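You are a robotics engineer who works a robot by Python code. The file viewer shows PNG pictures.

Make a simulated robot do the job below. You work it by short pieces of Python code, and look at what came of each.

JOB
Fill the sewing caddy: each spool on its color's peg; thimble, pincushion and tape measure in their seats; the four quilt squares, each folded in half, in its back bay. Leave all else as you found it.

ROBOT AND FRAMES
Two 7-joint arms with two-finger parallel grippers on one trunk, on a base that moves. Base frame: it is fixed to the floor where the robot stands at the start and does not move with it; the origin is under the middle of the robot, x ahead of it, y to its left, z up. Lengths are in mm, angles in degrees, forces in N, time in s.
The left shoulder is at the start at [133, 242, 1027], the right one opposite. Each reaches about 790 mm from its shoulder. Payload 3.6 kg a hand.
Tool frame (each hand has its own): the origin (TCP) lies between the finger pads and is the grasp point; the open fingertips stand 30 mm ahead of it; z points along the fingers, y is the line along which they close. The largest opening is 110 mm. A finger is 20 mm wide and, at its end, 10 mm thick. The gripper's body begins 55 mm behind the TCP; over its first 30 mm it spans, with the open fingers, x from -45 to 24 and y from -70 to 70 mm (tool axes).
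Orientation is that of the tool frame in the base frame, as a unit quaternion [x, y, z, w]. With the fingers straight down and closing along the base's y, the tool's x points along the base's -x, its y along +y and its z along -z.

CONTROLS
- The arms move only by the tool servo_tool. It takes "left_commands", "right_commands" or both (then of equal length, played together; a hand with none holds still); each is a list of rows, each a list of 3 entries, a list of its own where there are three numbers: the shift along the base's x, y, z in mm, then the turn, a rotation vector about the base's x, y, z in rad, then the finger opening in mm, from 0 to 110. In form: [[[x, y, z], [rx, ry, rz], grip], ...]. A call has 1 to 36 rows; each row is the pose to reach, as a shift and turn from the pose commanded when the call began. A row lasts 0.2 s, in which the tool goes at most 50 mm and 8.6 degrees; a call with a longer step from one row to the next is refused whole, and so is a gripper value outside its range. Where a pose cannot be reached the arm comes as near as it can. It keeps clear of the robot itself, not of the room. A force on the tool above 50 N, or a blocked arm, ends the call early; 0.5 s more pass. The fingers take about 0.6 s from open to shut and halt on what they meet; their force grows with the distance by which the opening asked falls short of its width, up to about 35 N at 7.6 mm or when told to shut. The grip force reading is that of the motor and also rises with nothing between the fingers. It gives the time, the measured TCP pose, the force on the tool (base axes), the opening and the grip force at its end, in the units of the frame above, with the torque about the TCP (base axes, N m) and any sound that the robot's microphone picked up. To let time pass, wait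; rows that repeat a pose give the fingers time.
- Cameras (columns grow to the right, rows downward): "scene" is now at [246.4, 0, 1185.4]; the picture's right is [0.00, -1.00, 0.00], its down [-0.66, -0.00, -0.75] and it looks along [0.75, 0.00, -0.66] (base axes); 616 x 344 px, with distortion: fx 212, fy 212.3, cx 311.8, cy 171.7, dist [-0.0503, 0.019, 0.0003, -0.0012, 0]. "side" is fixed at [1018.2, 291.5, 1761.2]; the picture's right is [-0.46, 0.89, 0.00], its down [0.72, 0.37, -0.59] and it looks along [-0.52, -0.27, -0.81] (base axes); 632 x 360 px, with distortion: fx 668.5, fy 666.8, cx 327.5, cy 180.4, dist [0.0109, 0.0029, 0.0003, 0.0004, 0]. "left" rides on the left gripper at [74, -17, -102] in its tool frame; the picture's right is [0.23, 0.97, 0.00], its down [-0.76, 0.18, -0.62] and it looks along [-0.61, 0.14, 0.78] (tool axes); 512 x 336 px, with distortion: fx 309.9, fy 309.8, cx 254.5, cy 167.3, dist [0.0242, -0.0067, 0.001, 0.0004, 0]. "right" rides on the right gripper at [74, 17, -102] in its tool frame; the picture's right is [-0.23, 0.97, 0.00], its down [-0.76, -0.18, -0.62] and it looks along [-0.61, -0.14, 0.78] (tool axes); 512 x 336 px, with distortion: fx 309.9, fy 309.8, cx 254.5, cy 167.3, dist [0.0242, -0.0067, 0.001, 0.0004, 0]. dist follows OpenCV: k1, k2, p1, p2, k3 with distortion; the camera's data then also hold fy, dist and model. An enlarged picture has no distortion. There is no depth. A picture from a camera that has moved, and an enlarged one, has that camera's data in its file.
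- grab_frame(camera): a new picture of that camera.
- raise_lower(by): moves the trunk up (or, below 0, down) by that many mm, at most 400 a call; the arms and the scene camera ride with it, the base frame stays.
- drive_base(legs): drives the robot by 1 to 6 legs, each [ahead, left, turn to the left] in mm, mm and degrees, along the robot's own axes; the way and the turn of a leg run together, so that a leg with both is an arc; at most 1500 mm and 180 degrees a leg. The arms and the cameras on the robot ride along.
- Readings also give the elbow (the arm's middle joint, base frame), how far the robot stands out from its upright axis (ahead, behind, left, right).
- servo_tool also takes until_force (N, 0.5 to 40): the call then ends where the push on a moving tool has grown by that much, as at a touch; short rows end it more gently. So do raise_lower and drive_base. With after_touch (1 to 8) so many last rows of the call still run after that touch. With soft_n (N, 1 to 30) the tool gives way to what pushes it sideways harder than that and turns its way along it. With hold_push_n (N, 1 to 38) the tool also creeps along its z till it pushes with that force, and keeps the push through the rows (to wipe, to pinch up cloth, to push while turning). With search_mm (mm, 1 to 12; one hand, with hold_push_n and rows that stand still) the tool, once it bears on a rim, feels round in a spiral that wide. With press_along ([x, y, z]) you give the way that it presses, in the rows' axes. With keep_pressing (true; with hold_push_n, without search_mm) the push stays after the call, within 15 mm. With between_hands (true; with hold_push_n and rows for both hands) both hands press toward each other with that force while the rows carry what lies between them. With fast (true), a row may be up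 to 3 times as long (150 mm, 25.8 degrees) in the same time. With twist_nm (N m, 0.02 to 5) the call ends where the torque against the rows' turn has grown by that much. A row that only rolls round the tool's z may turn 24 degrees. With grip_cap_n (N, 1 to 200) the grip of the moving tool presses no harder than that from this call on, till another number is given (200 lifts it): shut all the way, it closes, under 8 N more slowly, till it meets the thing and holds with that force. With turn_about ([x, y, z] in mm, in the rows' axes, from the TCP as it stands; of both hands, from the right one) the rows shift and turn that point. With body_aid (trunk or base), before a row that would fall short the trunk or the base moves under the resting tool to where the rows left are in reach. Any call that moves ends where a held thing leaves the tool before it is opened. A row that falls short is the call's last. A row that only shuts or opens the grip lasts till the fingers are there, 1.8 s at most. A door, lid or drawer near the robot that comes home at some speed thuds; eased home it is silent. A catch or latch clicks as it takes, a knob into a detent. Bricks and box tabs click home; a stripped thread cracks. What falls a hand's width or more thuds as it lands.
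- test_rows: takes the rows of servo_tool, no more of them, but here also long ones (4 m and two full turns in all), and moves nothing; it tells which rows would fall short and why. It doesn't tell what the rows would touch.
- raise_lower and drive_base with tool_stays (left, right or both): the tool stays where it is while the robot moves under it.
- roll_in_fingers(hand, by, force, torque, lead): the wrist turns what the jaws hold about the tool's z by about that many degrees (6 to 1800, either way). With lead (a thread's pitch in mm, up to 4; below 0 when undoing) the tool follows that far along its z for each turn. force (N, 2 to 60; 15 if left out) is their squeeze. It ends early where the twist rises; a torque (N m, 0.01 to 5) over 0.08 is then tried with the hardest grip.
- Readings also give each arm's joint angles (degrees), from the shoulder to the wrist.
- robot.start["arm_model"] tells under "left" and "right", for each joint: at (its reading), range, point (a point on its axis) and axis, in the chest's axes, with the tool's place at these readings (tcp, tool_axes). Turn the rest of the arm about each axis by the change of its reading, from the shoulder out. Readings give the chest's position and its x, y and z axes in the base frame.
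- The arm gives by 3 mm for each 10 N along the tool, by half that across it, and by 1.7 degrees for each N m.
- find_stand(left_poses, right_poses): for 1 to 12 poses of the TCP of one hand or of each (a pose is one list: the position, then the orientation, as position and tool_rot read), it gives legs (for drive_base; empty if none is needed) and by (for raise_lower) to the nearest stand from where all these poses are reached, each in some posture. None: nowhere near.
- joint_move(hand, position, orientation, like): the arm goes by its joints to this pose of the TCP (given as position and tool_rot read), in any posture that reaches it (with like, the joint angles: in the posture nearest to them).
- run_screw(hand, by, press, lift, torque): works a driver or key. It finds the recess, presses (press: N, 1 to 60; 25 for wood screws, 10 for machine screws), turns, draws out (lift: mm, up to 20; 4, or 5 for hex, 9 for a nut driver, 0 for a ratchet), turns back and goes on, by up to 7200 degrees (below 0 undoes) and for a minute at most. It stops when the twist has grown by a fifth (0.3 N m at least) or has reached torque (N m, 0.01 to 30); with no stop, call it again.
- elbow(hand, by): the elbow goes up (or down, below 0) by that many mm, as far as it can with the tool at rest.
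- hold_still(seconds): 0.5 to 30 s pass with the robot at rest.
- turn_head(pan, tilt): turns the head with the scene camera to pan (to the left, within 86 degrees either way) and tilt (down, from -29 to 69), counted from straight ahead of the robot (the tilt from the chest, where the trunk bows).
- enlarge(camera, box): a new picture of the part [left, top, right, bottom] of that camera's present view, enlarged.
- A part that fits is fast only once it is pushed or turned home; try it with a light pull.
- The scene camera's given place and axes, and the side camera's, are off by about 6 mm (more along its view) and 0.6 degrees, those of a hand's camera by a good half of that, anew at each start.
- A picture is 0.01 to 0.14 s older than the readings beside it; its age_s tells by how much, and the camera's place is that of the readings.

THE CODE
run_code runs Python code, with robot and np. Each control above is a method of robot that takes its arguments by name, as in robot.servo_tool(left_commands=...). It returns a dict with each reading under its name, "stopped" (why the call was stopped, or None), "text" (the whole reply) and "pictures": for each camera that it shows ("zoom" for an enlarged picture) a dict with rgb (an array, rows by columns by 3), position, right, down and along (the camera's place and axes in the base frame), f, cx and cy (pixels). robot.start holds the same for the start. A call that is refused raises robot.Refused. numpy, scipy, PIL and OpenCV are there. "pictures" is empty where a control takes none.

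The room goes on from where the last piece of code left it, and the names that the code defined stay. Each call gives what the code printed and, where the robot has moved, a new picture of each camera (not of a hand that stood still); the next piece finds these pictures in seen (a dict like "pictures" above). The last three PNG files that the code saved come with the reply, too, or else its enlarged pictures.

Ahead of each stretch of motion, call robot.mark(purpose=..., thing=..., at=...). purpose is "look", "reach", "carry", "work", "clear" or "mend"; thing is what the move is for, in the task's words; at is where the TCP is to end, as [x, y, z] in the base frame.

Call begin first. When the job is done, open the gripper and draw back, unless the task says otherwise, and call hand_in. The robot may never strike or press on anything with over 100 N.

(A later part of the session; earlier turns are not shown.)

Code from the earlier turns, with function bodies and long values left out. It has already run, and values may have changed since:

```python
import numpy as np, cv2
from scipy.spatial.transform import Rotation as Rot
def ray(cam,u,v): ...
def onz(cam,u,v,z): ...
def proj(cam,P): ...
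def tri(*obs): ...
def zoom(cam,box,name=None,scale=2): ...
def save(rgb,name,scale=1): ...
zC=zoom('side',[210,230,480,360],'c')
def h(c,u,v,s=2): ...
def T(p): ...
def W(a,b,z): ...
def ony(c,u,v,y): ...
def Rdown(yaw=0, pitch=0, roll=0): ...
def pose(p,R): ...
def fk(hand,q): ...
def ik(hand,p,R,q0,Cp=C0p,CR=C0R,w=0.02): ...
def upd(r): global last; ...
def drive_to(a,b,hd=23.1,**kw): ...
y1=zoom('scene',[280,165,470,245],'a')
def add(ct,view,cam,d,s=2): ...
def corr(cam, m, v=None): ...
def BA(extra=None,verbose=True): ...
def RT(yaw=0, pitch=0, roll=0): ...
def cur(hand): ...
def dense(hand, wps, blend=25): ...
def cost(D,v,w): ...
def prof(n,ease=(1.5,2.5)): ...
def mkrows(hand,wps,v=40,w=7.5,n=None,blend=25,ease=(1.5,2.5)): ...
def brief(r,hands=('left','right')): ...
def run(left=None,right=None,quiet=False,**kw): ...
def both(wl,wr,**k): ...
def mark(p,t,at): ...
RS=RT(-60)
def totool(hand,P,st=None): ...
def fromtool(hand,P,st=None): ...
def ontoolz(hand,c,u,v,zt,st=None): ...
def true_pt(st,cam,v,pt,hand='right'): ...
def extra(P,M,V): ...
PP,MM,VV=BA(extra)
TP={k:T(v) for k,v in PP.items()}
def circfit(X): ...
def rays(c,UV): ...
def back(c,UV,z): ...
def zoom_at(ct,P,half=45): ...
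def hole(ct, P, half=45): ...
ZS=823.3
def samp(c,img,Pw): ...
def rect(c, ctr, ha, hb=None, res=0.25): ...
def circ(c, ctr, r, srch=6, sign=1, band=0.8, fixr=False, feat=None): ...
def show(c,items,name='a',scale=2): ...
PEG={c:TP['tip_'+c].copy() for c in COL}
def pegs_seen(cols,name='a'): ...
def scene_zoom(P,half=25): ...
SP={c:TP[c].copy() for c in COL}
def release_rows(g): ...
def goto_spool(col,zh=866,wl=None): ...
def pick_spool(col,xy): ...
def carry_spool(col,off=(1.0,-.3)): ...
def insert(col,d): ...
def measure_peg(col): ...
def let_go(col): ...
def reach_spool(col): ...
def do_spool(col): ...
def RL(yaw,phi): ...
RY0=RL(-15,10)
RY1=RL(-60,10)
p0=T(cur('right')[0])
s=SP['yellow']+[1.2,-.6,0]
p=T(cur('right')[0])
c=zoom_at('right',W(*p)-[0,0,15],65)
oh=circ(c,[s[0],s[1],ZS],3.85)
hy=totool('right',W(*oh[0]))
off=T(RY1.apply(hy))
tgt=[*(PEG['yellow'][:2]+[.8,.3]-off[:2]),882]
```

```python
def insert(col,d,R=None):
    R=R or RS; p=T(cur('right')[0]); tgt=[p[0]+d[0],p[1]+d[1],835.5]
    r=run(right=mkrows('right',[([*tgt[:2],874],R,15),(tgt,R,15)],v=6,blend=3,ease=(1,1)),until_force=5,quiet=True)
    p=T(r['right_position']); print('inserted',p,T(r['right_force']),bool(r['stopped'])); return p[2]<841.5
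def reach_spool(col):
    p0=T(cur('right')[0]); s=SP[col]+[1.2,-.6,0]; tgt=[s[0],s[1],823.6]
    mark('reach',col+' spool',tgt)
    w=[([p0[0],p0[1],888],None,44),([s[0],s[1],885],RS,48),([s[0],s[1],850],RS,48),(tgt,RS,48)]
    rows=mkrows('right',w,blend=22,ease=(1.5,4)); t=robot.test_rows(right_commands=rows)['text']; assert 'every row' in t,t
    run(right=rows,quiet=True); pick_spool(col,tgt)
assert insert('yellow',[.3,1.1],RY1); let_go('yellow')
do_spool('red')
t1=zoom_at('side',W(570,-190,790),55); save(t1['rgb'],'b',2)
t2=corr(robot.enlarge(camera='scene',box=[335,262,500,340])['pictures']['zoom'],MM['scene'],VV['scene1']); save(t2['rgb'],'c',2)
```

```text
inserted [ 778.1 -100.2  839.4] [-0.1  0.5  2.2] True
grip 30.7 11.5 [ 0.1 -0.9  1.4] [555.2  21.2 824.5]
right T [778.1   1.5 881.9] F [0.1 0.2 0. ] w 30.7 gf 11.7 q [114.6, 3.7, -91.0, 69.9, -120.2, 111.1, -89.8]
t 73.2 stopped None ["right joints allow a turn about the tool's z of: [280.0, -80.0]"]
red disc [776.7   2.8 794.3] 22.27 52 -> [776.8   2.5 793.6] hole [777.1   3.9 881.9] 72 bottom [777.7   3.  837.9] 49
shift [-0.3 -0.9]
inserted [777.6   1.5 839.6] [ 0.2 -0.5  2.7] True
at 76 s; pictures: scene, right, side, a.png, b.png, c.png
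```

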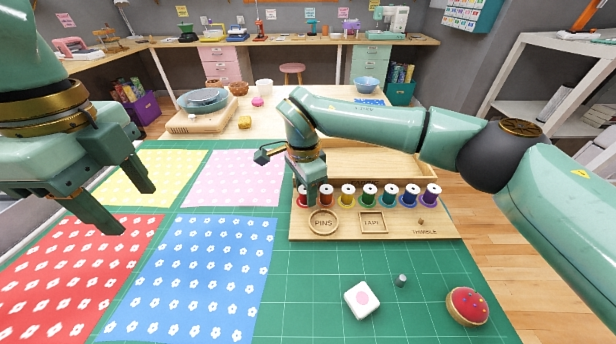

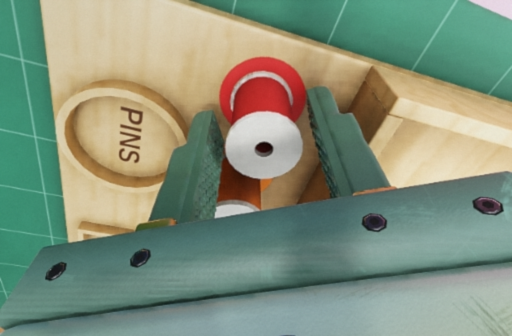

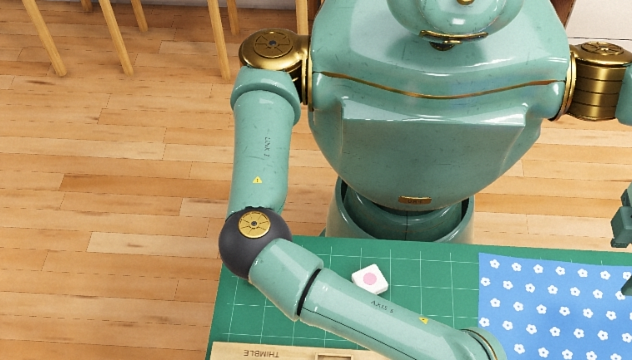

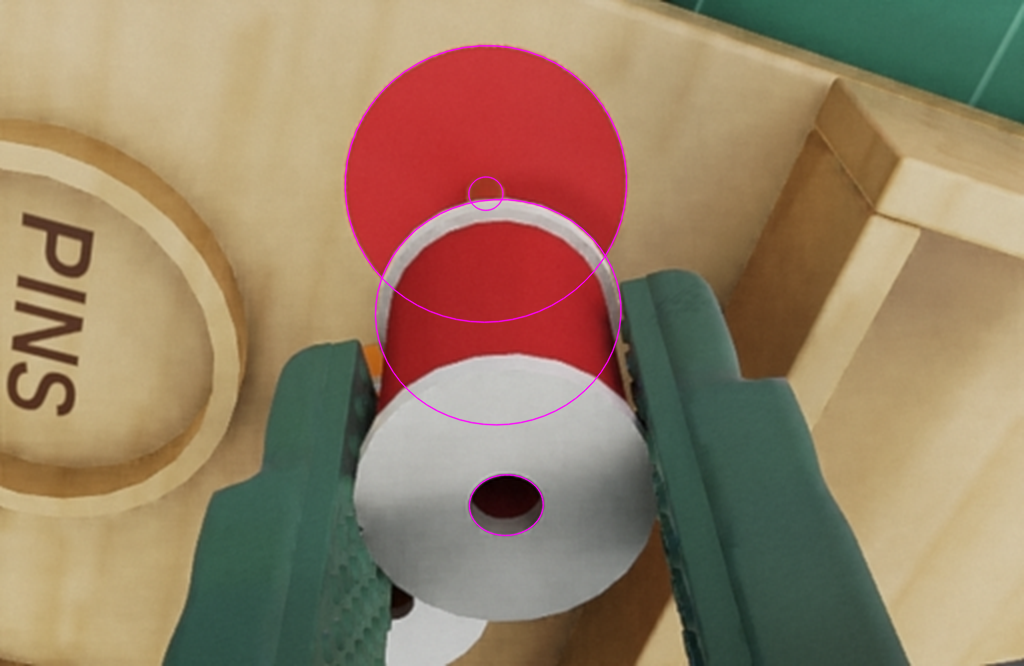

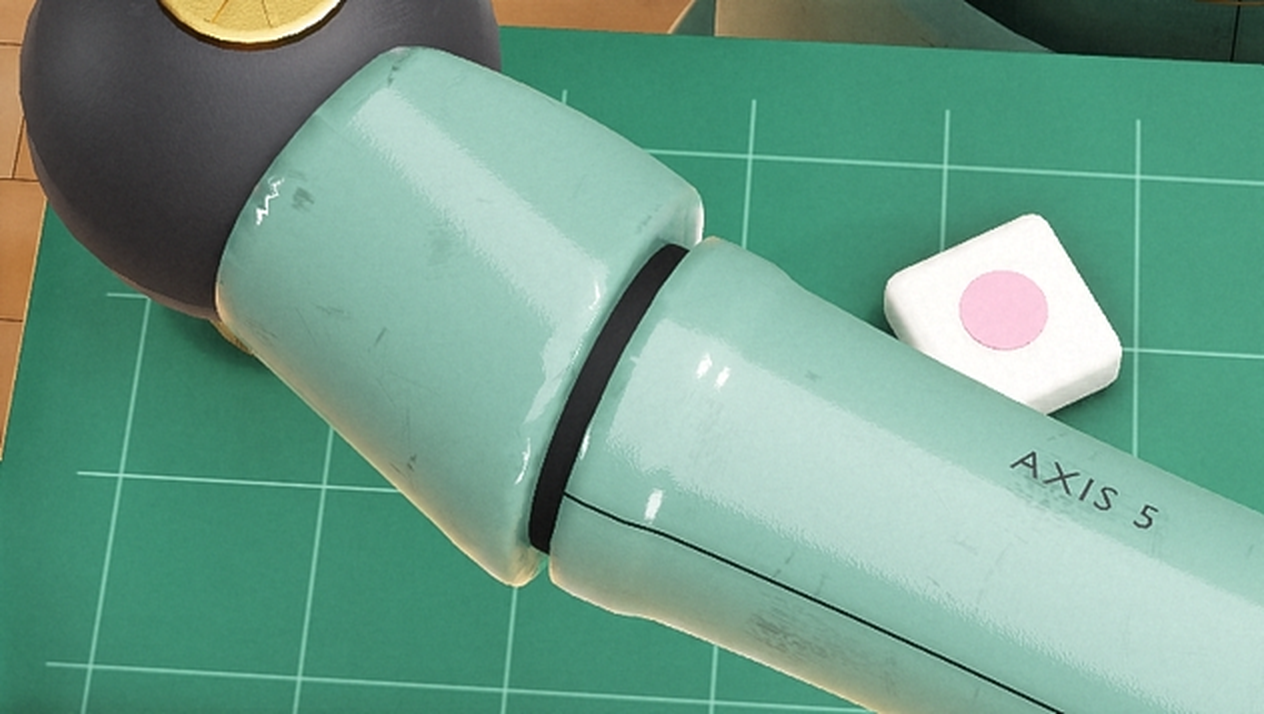

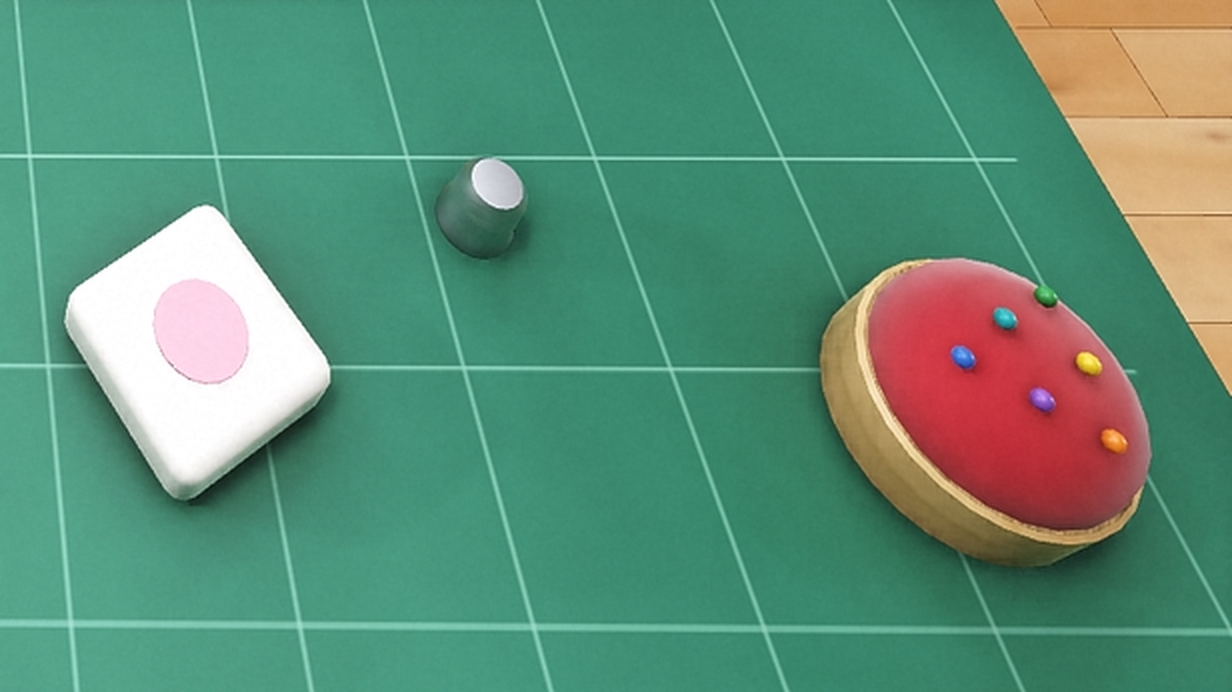

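```python
ZM=779.3
cy1=corr(y1,MM['scene'],VV['scene1']); czC=corr(zC,MM['side'])
print('thimble top',circ(t2,[586.8,-179,801.8],5.3,srch=2,sign=-1,band=1))
print('thimble base',circ(t2,[586.8,-179,ZM],9,srch=1.5,sign=1,band=1), circ(czC,[586.8,-179,ZM],9,srch=1.5,sign=1,band=1))
its=[]
for z in (ZM,793,795,797,799):
    o1=circ(t2,[545,-278,z],28.5,srch=8,sign=0,band=1.2,feat=lambda im:im[...,0]-im[...,1]);o2=circ(czC,[545,-278,z],28.5,srch=8,sign=0,band=1.2,feat=lambda im:im[...,0]-im[...,1]); print(z,o1,o2)
print('ring in',circ(cy1,[712,-45,800],28,srch=6,sign=1,band=1.5),'out',circ(cy1,[712,-45,800],32,srch=6,sign=0,band=1.5))
def gridpic(c,ctr,ha,hb=None,res=.15,step=10):
    hb=hb or ha; im=np.ascontiguousarray(rect(c,ctr,ha,hb,res))
    for a in np.arange(np.ceil((ctr[0]-ha)/step)*step,ctr[0]+ha,step):
        y=int((ctr[0]+ha-a)/res); ov=im.copy(); cv2.line(ov,(0,y),(im.shape[1],y),(0,0,0),1); im=cv2.addWeighted(ov,.3,im,.7,0); cv2.putText(im,'%d'%a,(2,y-2),0,.4,(255,0,255),1)
    for b in np.arange(np.ceil((ctr[1]-hb)/step)*step,ctr[1]+hb,step):
        x=int((ctr[1]+hb-b)/res); ov=im.copy(); cv2.line(ov,(x,0),(x,im.shape[0]),(0,0,0),1); im=cv2.addWeighted(ov,.3,im,.7,0); cv2.putText(im,'%d'%b,(x+2,12),0,.4,(255,0,255),1)
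    return im
save(np.hstack([gridpic(t2,[555,-101,797],45),gridpic(czC,[555,-101,797],45)]),'a')
save(np.hstack([gridpic(t2,[545,-278,ZM],45),gridpic(czC,[545,-278,ZM],45)]),'b')
save(gridpic(cy1,[712,-95,800],45,95),'c')
```

```text
thimble top (array([ 586.8, -178.9,  801.8]), np.float64(5.986987644177893), 71, 0.1725094057161842)
thimble base (array([ 586.6, -178.8,  779.3]), np.float64(9.267101913845798), 24, 0.19568333660404555) (array([ 581.2, -180.2,  779.3]), np.float64(4.1506250899701085), 2, 0.0)
779.3 (array([ 542.9, -277.1,  779.3]), np.float64(27.950190985298494), 41, 0.3195083879726535) (array([ 542.2, -276.7,  779.3]), np.float64(27.963121811276096), 47, 0.4124250718519759)
793 (array([ 545.5, -284.5,  793. ]), np.float64(28.766663631852886), 57, 0.5431578330419486) (array([ 536.7, -278.4,  793. ]), np.float64(27.242765565190492), 64, 0.46530443257642085)
795 (array([ 545., -283.,  795.]), np.float64(28.465356253607016), 59, 0.5540605531916681) (array([ 537.8, -278. ,  795. ]), np.float64(27.178305369713282), 64, 0.45458774498862664)
797 (array([ 544.3, -281.9,  797. ]), np.float64(28.479288985218073), 55, 0.4639857865666196) (array([ 538.8, -277.8,  797. ]), np.float64(27.129879923043415), 64, 0.46549722042163966)
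799 (array([ 543.6, -280.5,  799. ]), np.float64(28.321162976314803), 55, 0.4979727981948882) (array([ 540.1, -277.2,  799. ]), np.float64(27.335788432120374), 45, 0.6208686349520649)
ring in (array([712.8, -40.4, 800. ]), np.float64(29.810592874200406), 67, 0.14838422447944313) out (array([710.6, -41.1, 800. ]), np.float64(31.910995941659646), 59, 0.7330030840612828)
at 76 s; pictures: a.png, b.png, c.png
```

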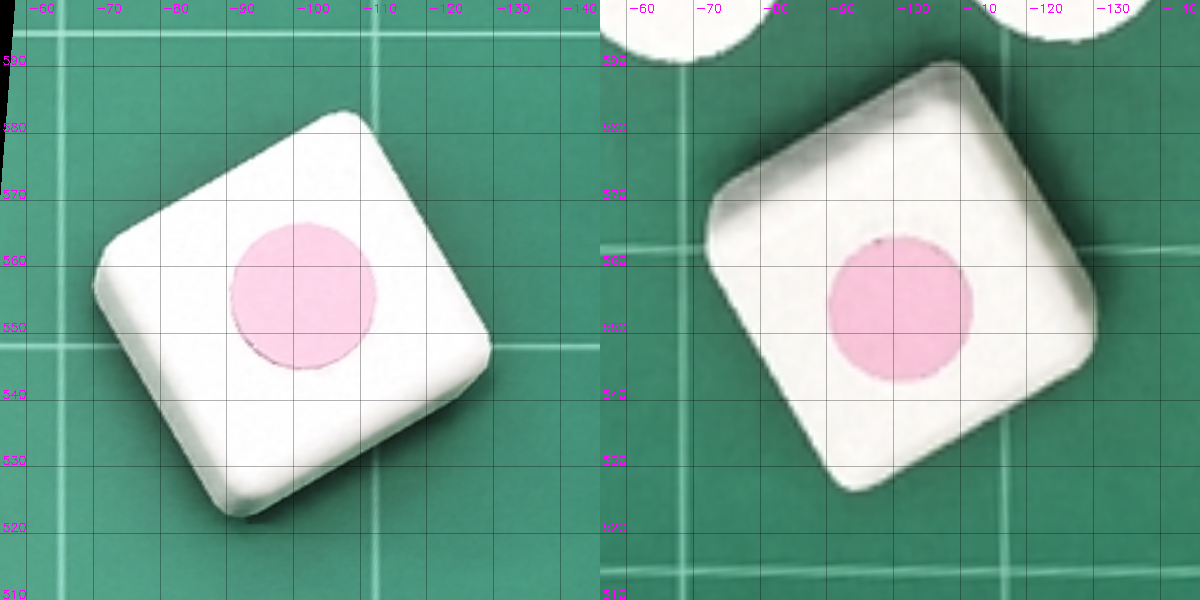

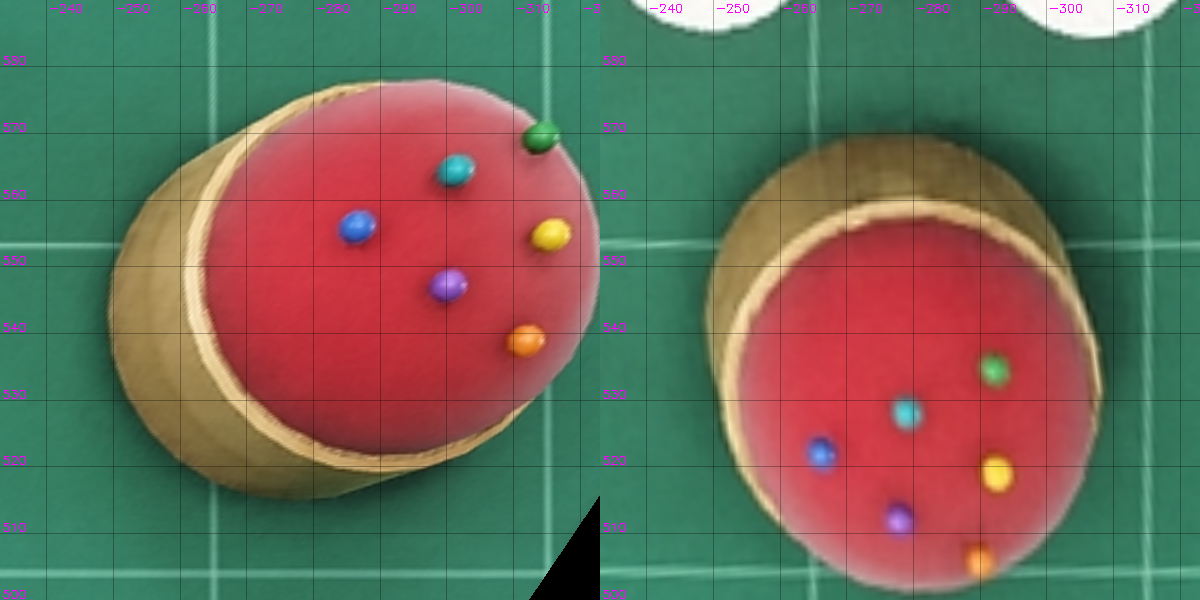

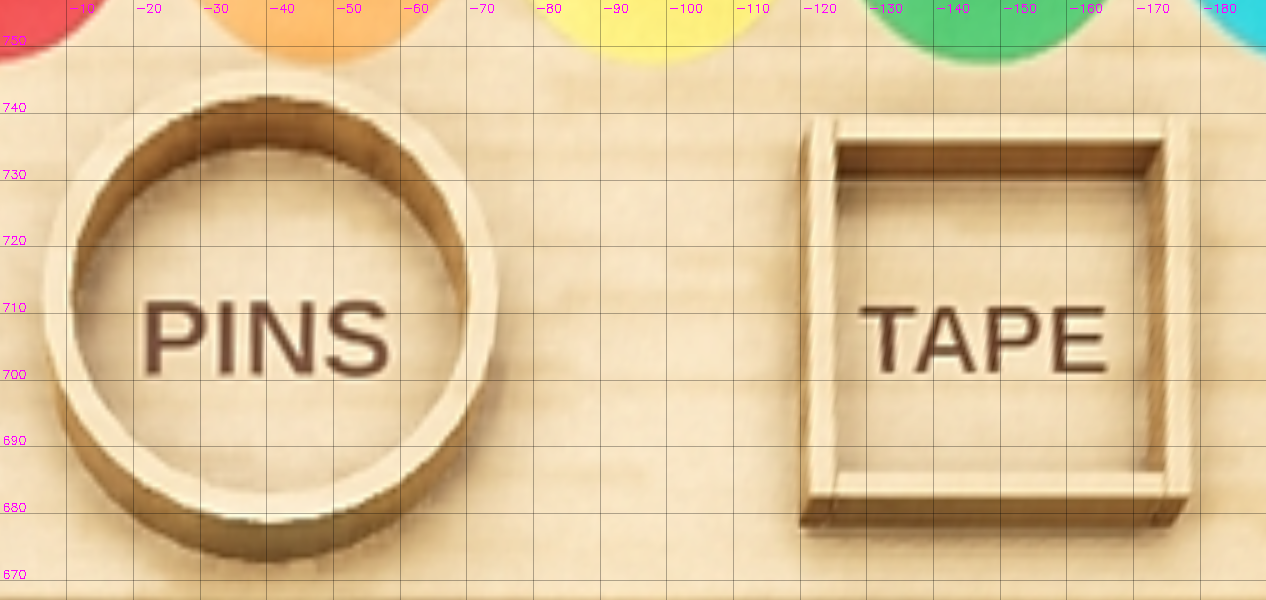

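```python
p0=T(cur('right')[0]); tgt=[587.8,-179.6,813.5]
mark('reach','thimble',tgt)
rows=mkrows('right',[([p0[0],p0[1],888],None,44),([tgt[0],tgt[1],862],RS,34),([tgt[0],tgt[1],835],RS,34),(tgt,RS,34)],blend=22,ease=(1.5,4))
print(robot.test_rows(right_commands=rows)['text']); run(right=rows)
r=run(right=[[[0,0,0],[0,0,0],6]],grip_cap_n=10)
p=T(cur('right')[0]); c=zoom_at('right',W(p[0],p[1],795),45)
ot=circ(c,[p[0],p[1],801.8],5.9,srch=3,sign=-1,band=.8); ht=totool('right',W(*ot[0])); print(ot,ht); show(c,[ot[:2],([*ot[0][:2],ZM],9.2)],'a')
```

```text
every row is in reach
right T [ 587.8 -180.   813.6] F [-0.3  0.6  0.5] w 33.6 gf 0.0 q [105.3, 46.6, -92.5, 136.4, -128.7, 107.1, -64.1]
t 79.2 stopped None ["right joints allow a turn about the tool's z of: [260.0, -120.0]"]
right T [ 587.7 -179.9  813.2] F [ 0.1 -0.3  0.4] w 17.3 gf 9.8 q [105.3, 46.6, -92.6, 136.5, -129.0, 107.1, -63.9]
t 80.9 stopped None ["right joints allow a turn about the tool's z of: [260.0, -120.0]"]
(array([ 587.8, -179.9,  801.8]), np.float64(5.889977892851007), 65, 0.19804904879473154) [ 0.   0.1 11.4]
at 81 s; pictures: scene, right, side, a.png
```

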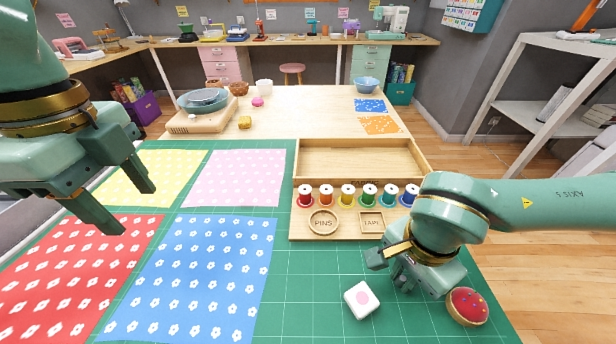

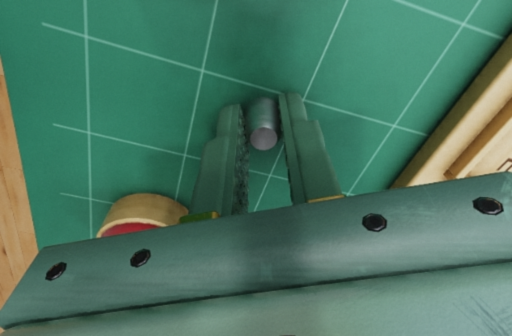

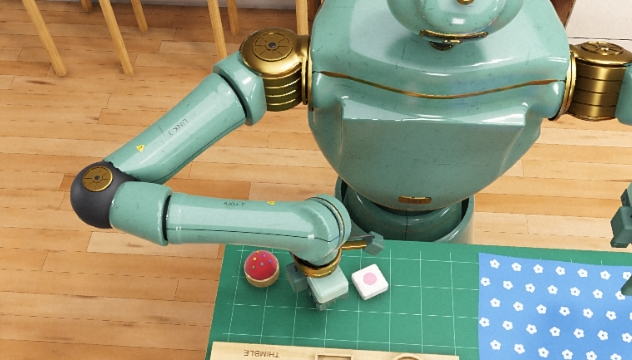

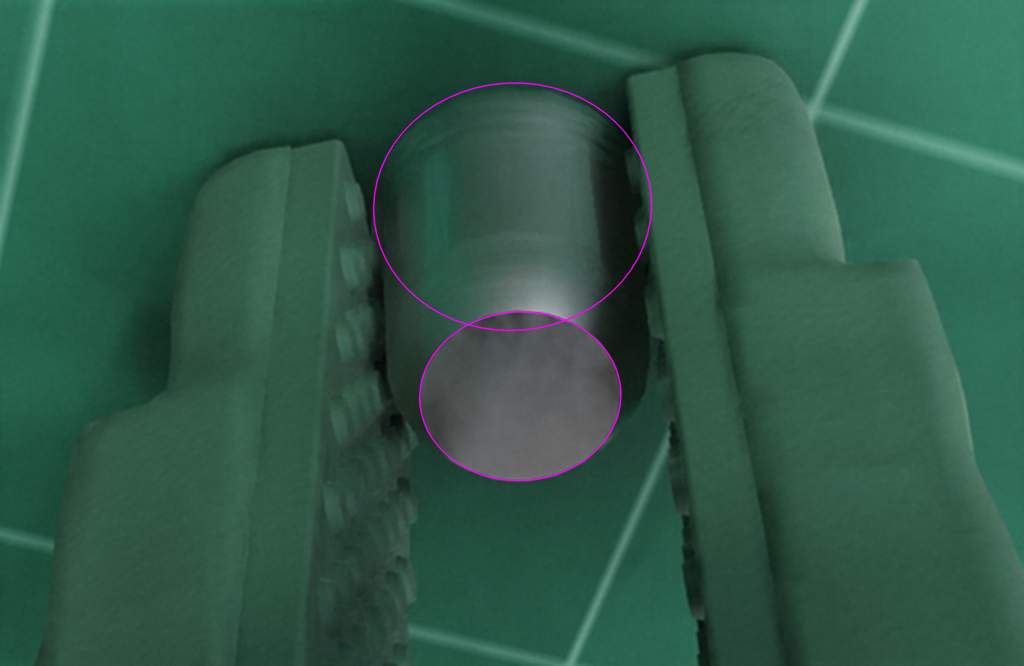

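```python
tgt=[710.6,-260,868]; mark('carry','thimble',[*tgt[:2],828])
run(right=mkrows('right',[([p[0],p[1],862],RS,6),(tgt,RS,6)],blend=35))
p=T(cur('right')[0]); c=zoom_at('right',W(p[0],p[1],822),50)
ot=circ(c,[p[0],p[1],p[2]-11.4],5.9,srch=3,sign=0,band=.8); print(ot,totool('right',W(*ot[0])))
op=circ(c,[710.4,-260,808.6],3.0,srch=2.5,sign=-1,band=.7); print(op)
show(c,[ot[:2],([*ot[0][:2],p[2]-34],9.2),op[:2],([*op[0][:2],794],5.3)],'a')
cs=scene_zoom([710,-260,815],25); show(cs,[([*TP['post']],3),([*TP['post'][:2],p[2]-35.7],9.2)],'b')
```

```text
right T [ 710.7 -260.2  868.1] F [-0.   0.2 -0.1] w 17.0 gf 9.3 q [115.6, 52.7, -93.6, 111.1, -120.4, 109.9, -97.0]
t 82.7 stopped None ["right joints allow a turn about the tool's z of: [290.0, -80.0]"]
(array([ 710.8, -260.3,  856.7]), np.float64(5.876140337367667), 70, 0.12403342351487842) [-0.2  0.  11.4]
(array([ 712.6, -260.3,  808.6]), np.float64(2.887646979875668), 31, 0.14477169134599893)
at 83 s; pictures: scene, right, side, a.png, b.png
```

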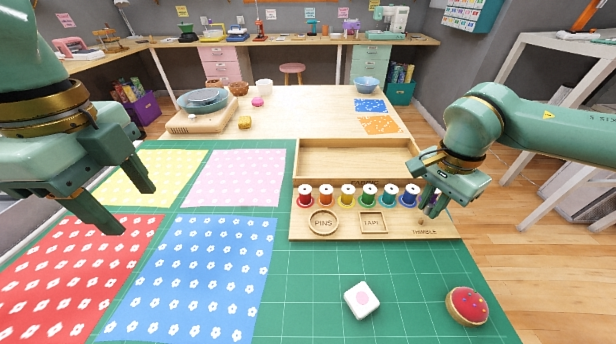

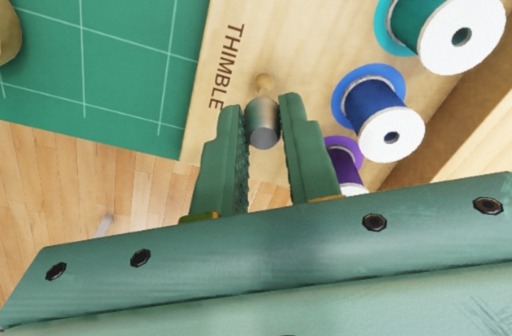

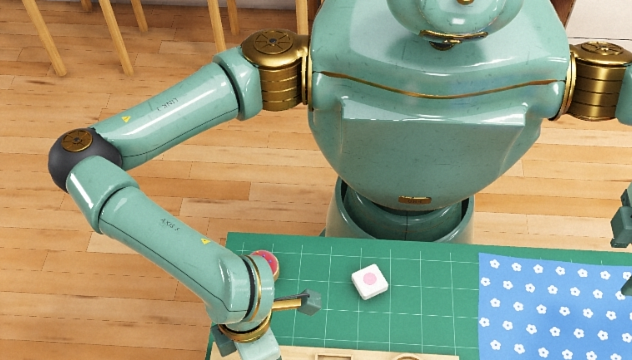

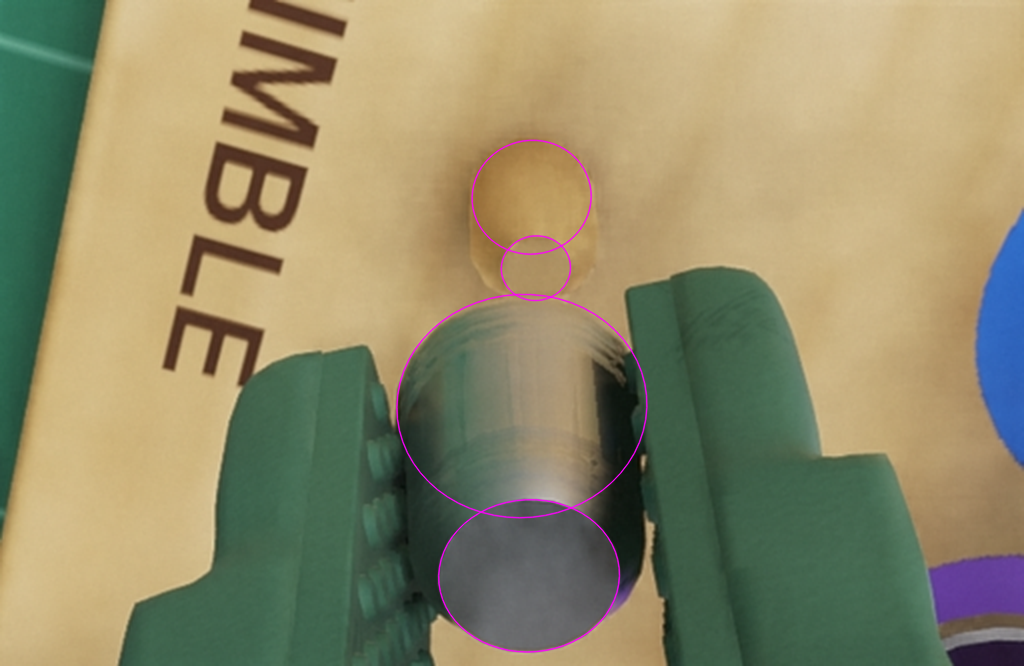

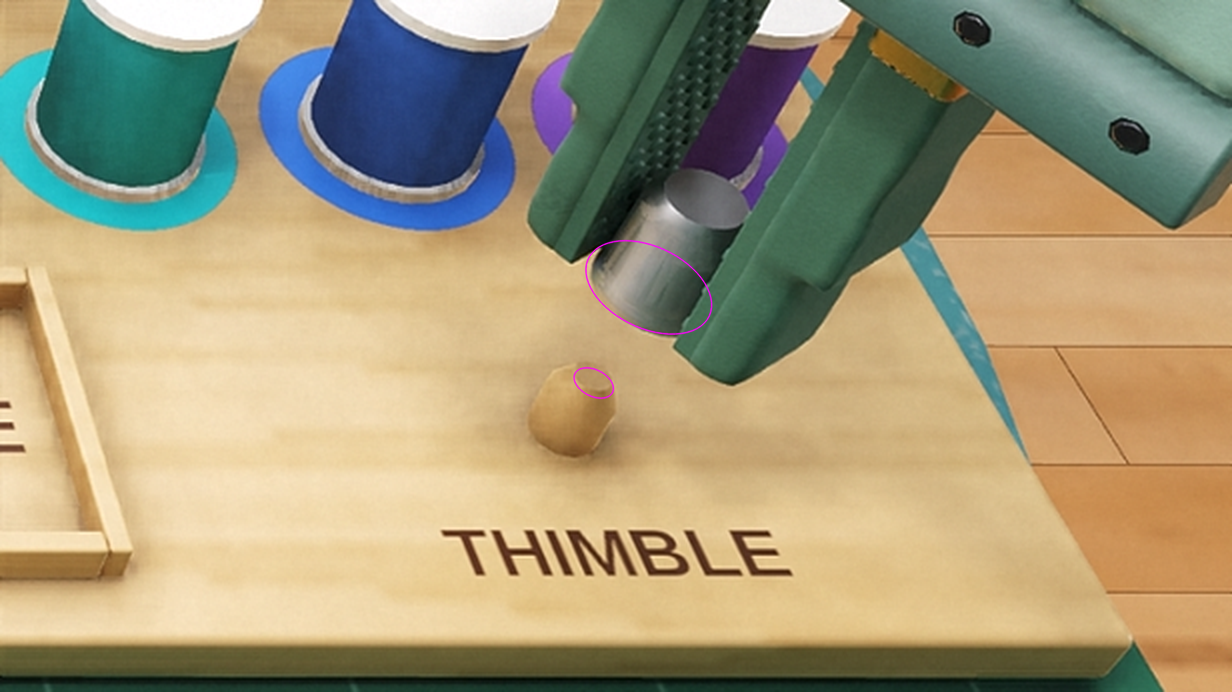

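```python
tgt=[p[0]+1.3,p[1]-.2,825.5]
r=run(right=mkrows('right',[([*tgt[:2],856],RS,6),(tgt,RS,6)],v=6,blend=3,ease=(1,1)),until_force=4)
cs=scene_zoom([710,-260,805],25); save(cs['rgb'],'a',2)
```

```text
right T [ 711.8 -260.1  828. ] F [-0.3  0.5  2. ] w 17.0 gf 8.8 q [110.5, 52.6, -94.6, 111.2, -122.8, 104.8, -94.3]
t 85.4 stopped stopped in row 9 (right hand): the force on the tool changed by as much as was asked; the commanded pose now lies on the row's line, as far along as the tool got ["right joints allow a turn about the tool's z of: [290.0, -80.0]", "stopped in row 9 (right hand): the force on the tool changed by as much as was asked; the commanded pose now lies on the row's line, as far along as the tool got"]
at 85 s; pictures: scene, right, side, a.png
```

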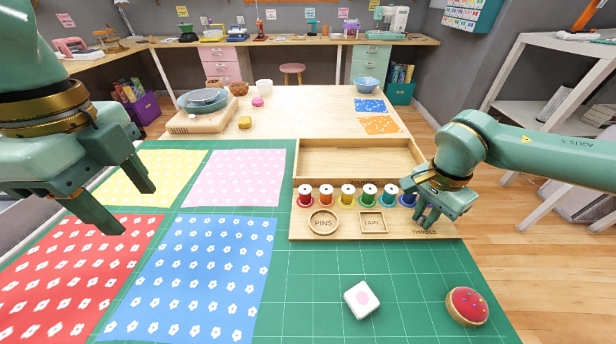

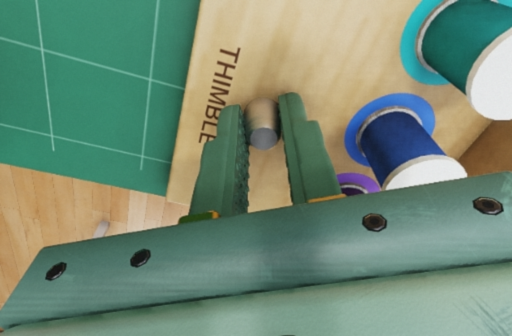

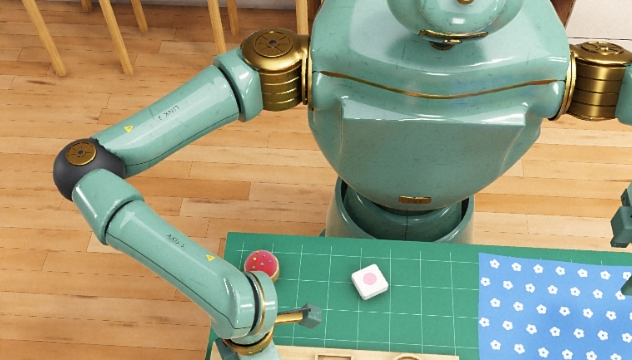

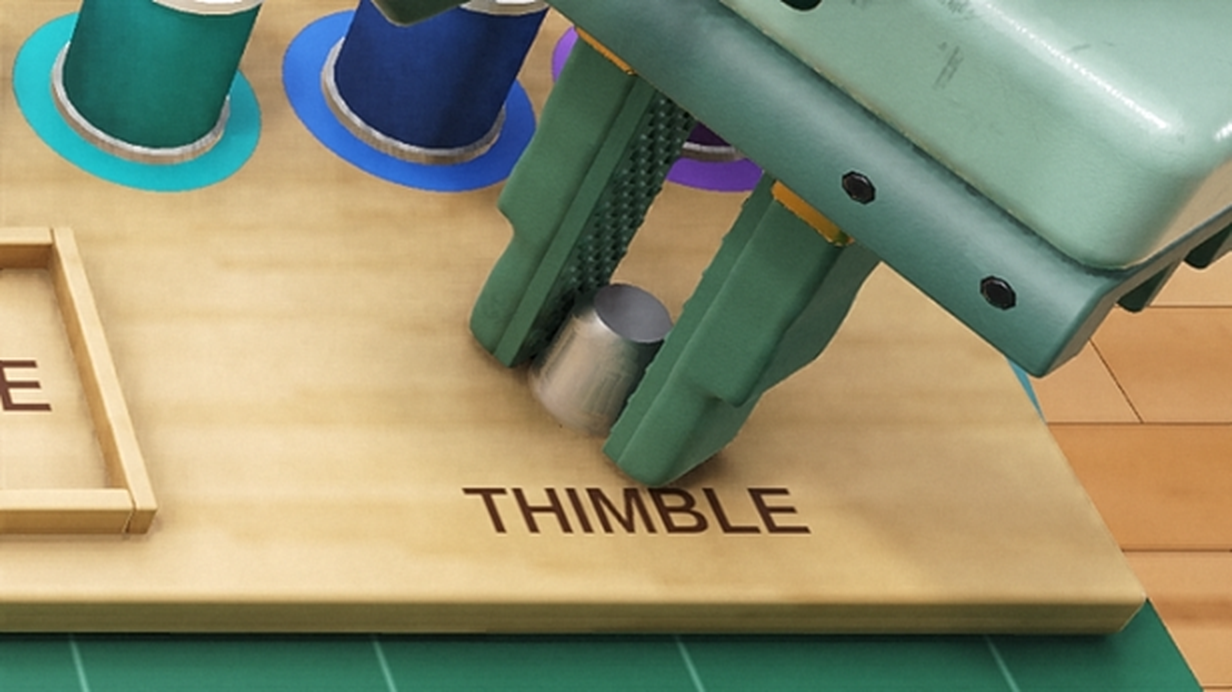

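```python
p0=T(cur('right')[0]); mark('clear','thimble',[p0[0],p0[1],865]); run(right=release_rows(30),quiet=True)
RP=RL(0,12); tgt=[543.7+5.5,-277.6,822.3]
mark('reach','pincushion',tgt)
rows=mkrows('right',[([p0[0]-3,p0[1],868],None,32),([tgt[0]+30,tgt[1],872],RP,74),([tgt[0]+2,tgt[1],850],RP,74),(tgt,RP,74)],blend=18,ease=(1.5,4))
t=robot.test_rows(right_commands=rows)['text']; print(t); assert 'every' in t
run(right=rows)
p=T(cur('right')[0]); c=corr(robot.enlarge(camera='right',box=[130,30,400,210])['pictures']['zoom'],MM['right'])
show(c,[([543.7,-277.6,ZM],28),([543.7,-277.6,ZM+20],28)],'a')
```

```text
every row is in reach
right T [ 549.4 -277.8  822.1] F [ 0.1 -0.   0.3] w 74.2 gf 0.1 q [114.0, 67.7, -101.1, 139.0, -116.2, 107.6, -143.5]
t 89.0 stopped None ["right joints allow a turn about the tool's z of: [350.0, -30.0]"]
at 89 s; pictures: scene, right, side, a.png
```

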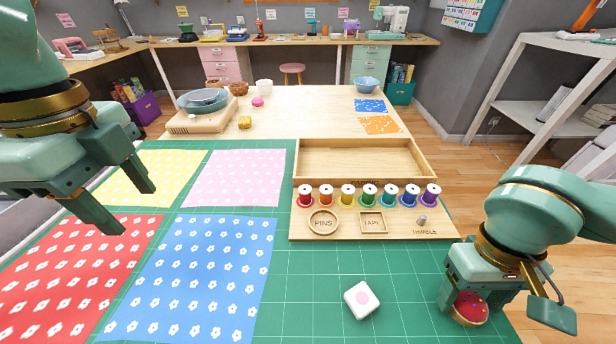

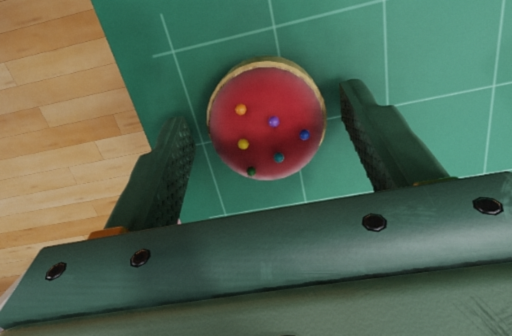

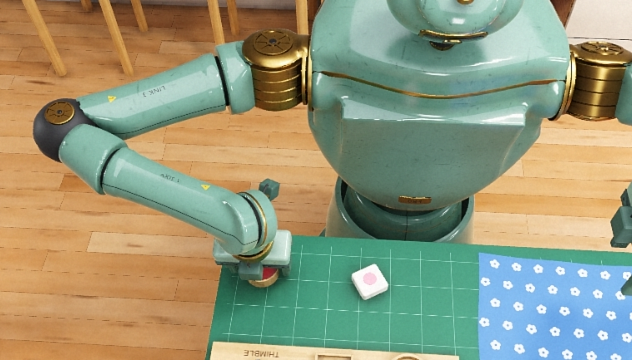

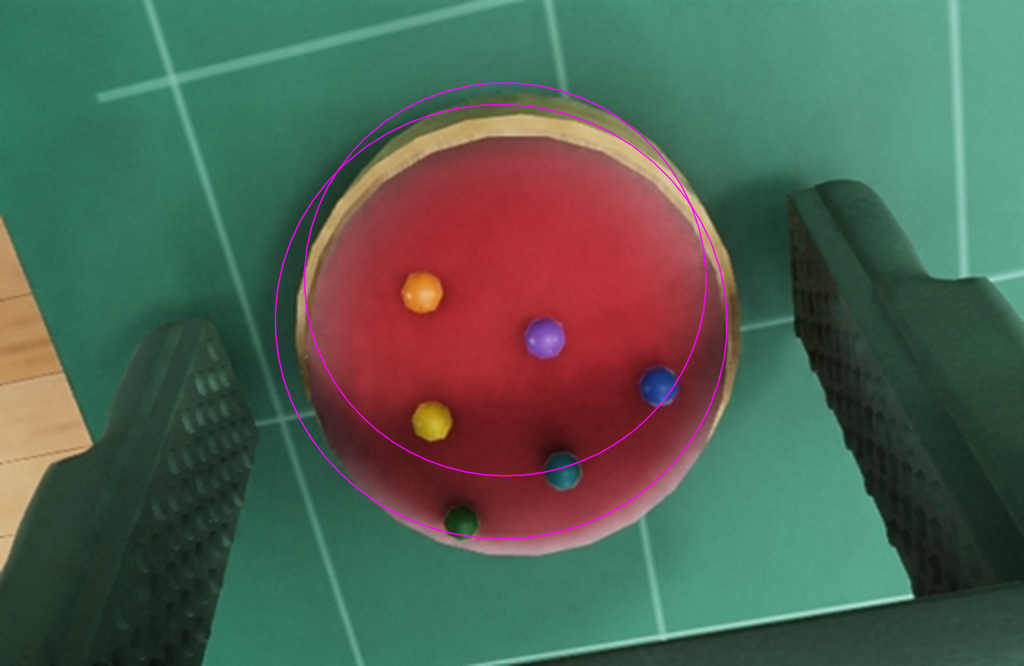

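```python
r=run(right=[[[0,0,0],[0,0,0],40]],grip_cap_n=15)
assert 52<r['right_gripper_width']<59
p=T(cur('right')[0]); c=corr(robot.enlarge(camera='right',box=[130,30,400,210])['pictures']['zoom'],MM['right'])
oi=circ(c,[544.5,-277.6,ZM+20],25.6,srch=3,sign=1,band=1,feat=lambda im:im[...,1]); hp=totool('right',W(*oi[0])); print(oi,hp); show(c,[oi[:2],(oi[0],27.6)],'b')
off=T(RP.apply(hp)); tgt=[712-off[0],-40-off[1],p[2]+13.5+10+22]; mark('carry','pincushion',[*tgt[:2],837])
rows=mkrows('right',[([p[0]+5,p[1],872],RP,40),([tgt[0]-20,tgt[1]-30,875],RP,40),(tgt,RP,40)],blend=30)
t=robot.test_rows(right_commands=rows)['text']; print(t); assert 'every' in t
run(right=rows)
c=corr(robot.enlarge(camera='right',box=[130,10,400,190])['pictures']['zoom'],MM['right']); pc=T(fromtool('right',hp)); print(pc)
show(c,[(pc,25.6),([712,-40,804],29.8),([712,-40,804],34)],'a')
```

```text
right T [ 549.3 -277.8  822.3] F [-0.3 -0.1  0.4] w 55.0 gf 11.8 q [114.0, 67.6, -101.1, 138.9, -116.0, 107.7, -143.6]
t 90.6 stopped None ["right joints allow a turn about the tool's z of: [350.0, -30.0]"]
(array([ 545.4, -277.7,  799.3]), np.float64(26.25549396798347), 47, 0.25096060752398597) [-1.   0.2 23.3]
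every row is in reach
right T [715.8 -40.  868. ] F [-0.3  0.5 -0.3] w 55.0 gf 12.2 q [116.5, 13.0, -96.3, 84.3, -106.1, 109.8, -144.9]
t 93.2 stopped None ["right joints allow a turn about the tool's z of: [340.0, -20.0]"]
[712.1 -39.9 845. ]
at 93 s; pictures: scene, right, side, b.png, a.png
```

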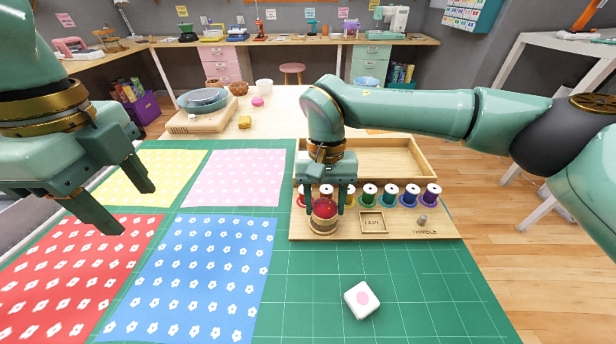

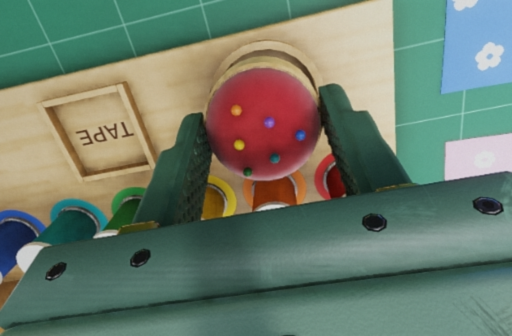

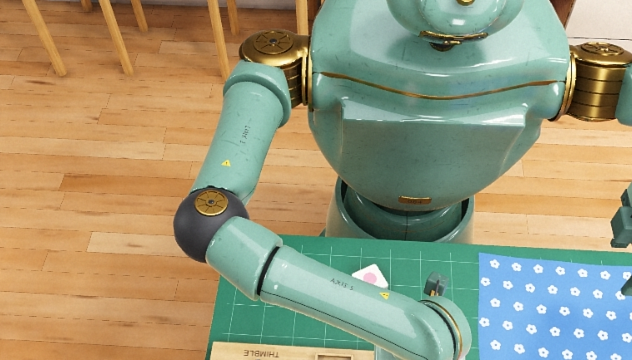

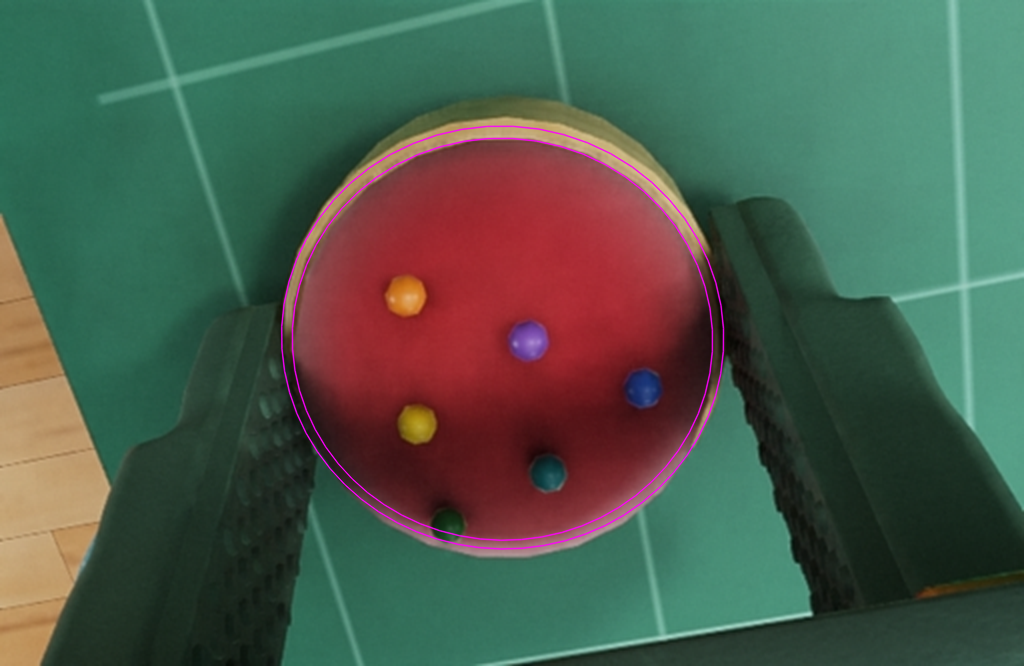

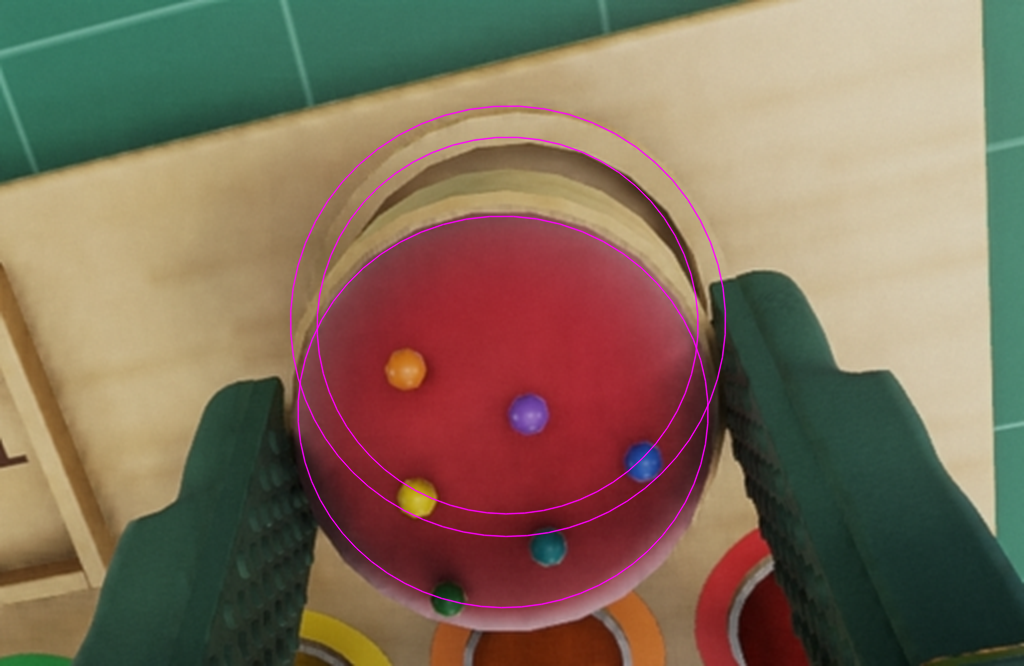

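```python
p=T(cur('right')[0]); tgt=[p[0]+1.5,p[1]+.3,834.5]
r=run(right=mkrows('right',[([*tgt[:2],860],RP,40),(tgt,RP,40)],v=6,blend=3,ease=(1,1)),until_force=4)
cs=scene_zoom([712,-40,805],30); save(cs['rgb'],'a',2)
```

```text
right T [717.8 -39.3 838.7] F [-0.5  0.   0.1] w 55.0 gf 12.0 q [113.4, 12.5, -97.5, 83.4, -107.0, 107.1, -144.4]
t 95.3 stopped stopped in row 7 (right hand): the force on the tool changed by as much as was asked; the commanded pose now lies on the row's line, as far along as the tool got ["right joints allow a turn about the tool's z of: [340.0, -30.0]", "stopped in row 7 (right hand): the force on the tool changed by as much as was asked; the commanded pose now lies on the row's line, as far along as the tool got"]
at 95 s; pictures: scene, right, side, a.png
```

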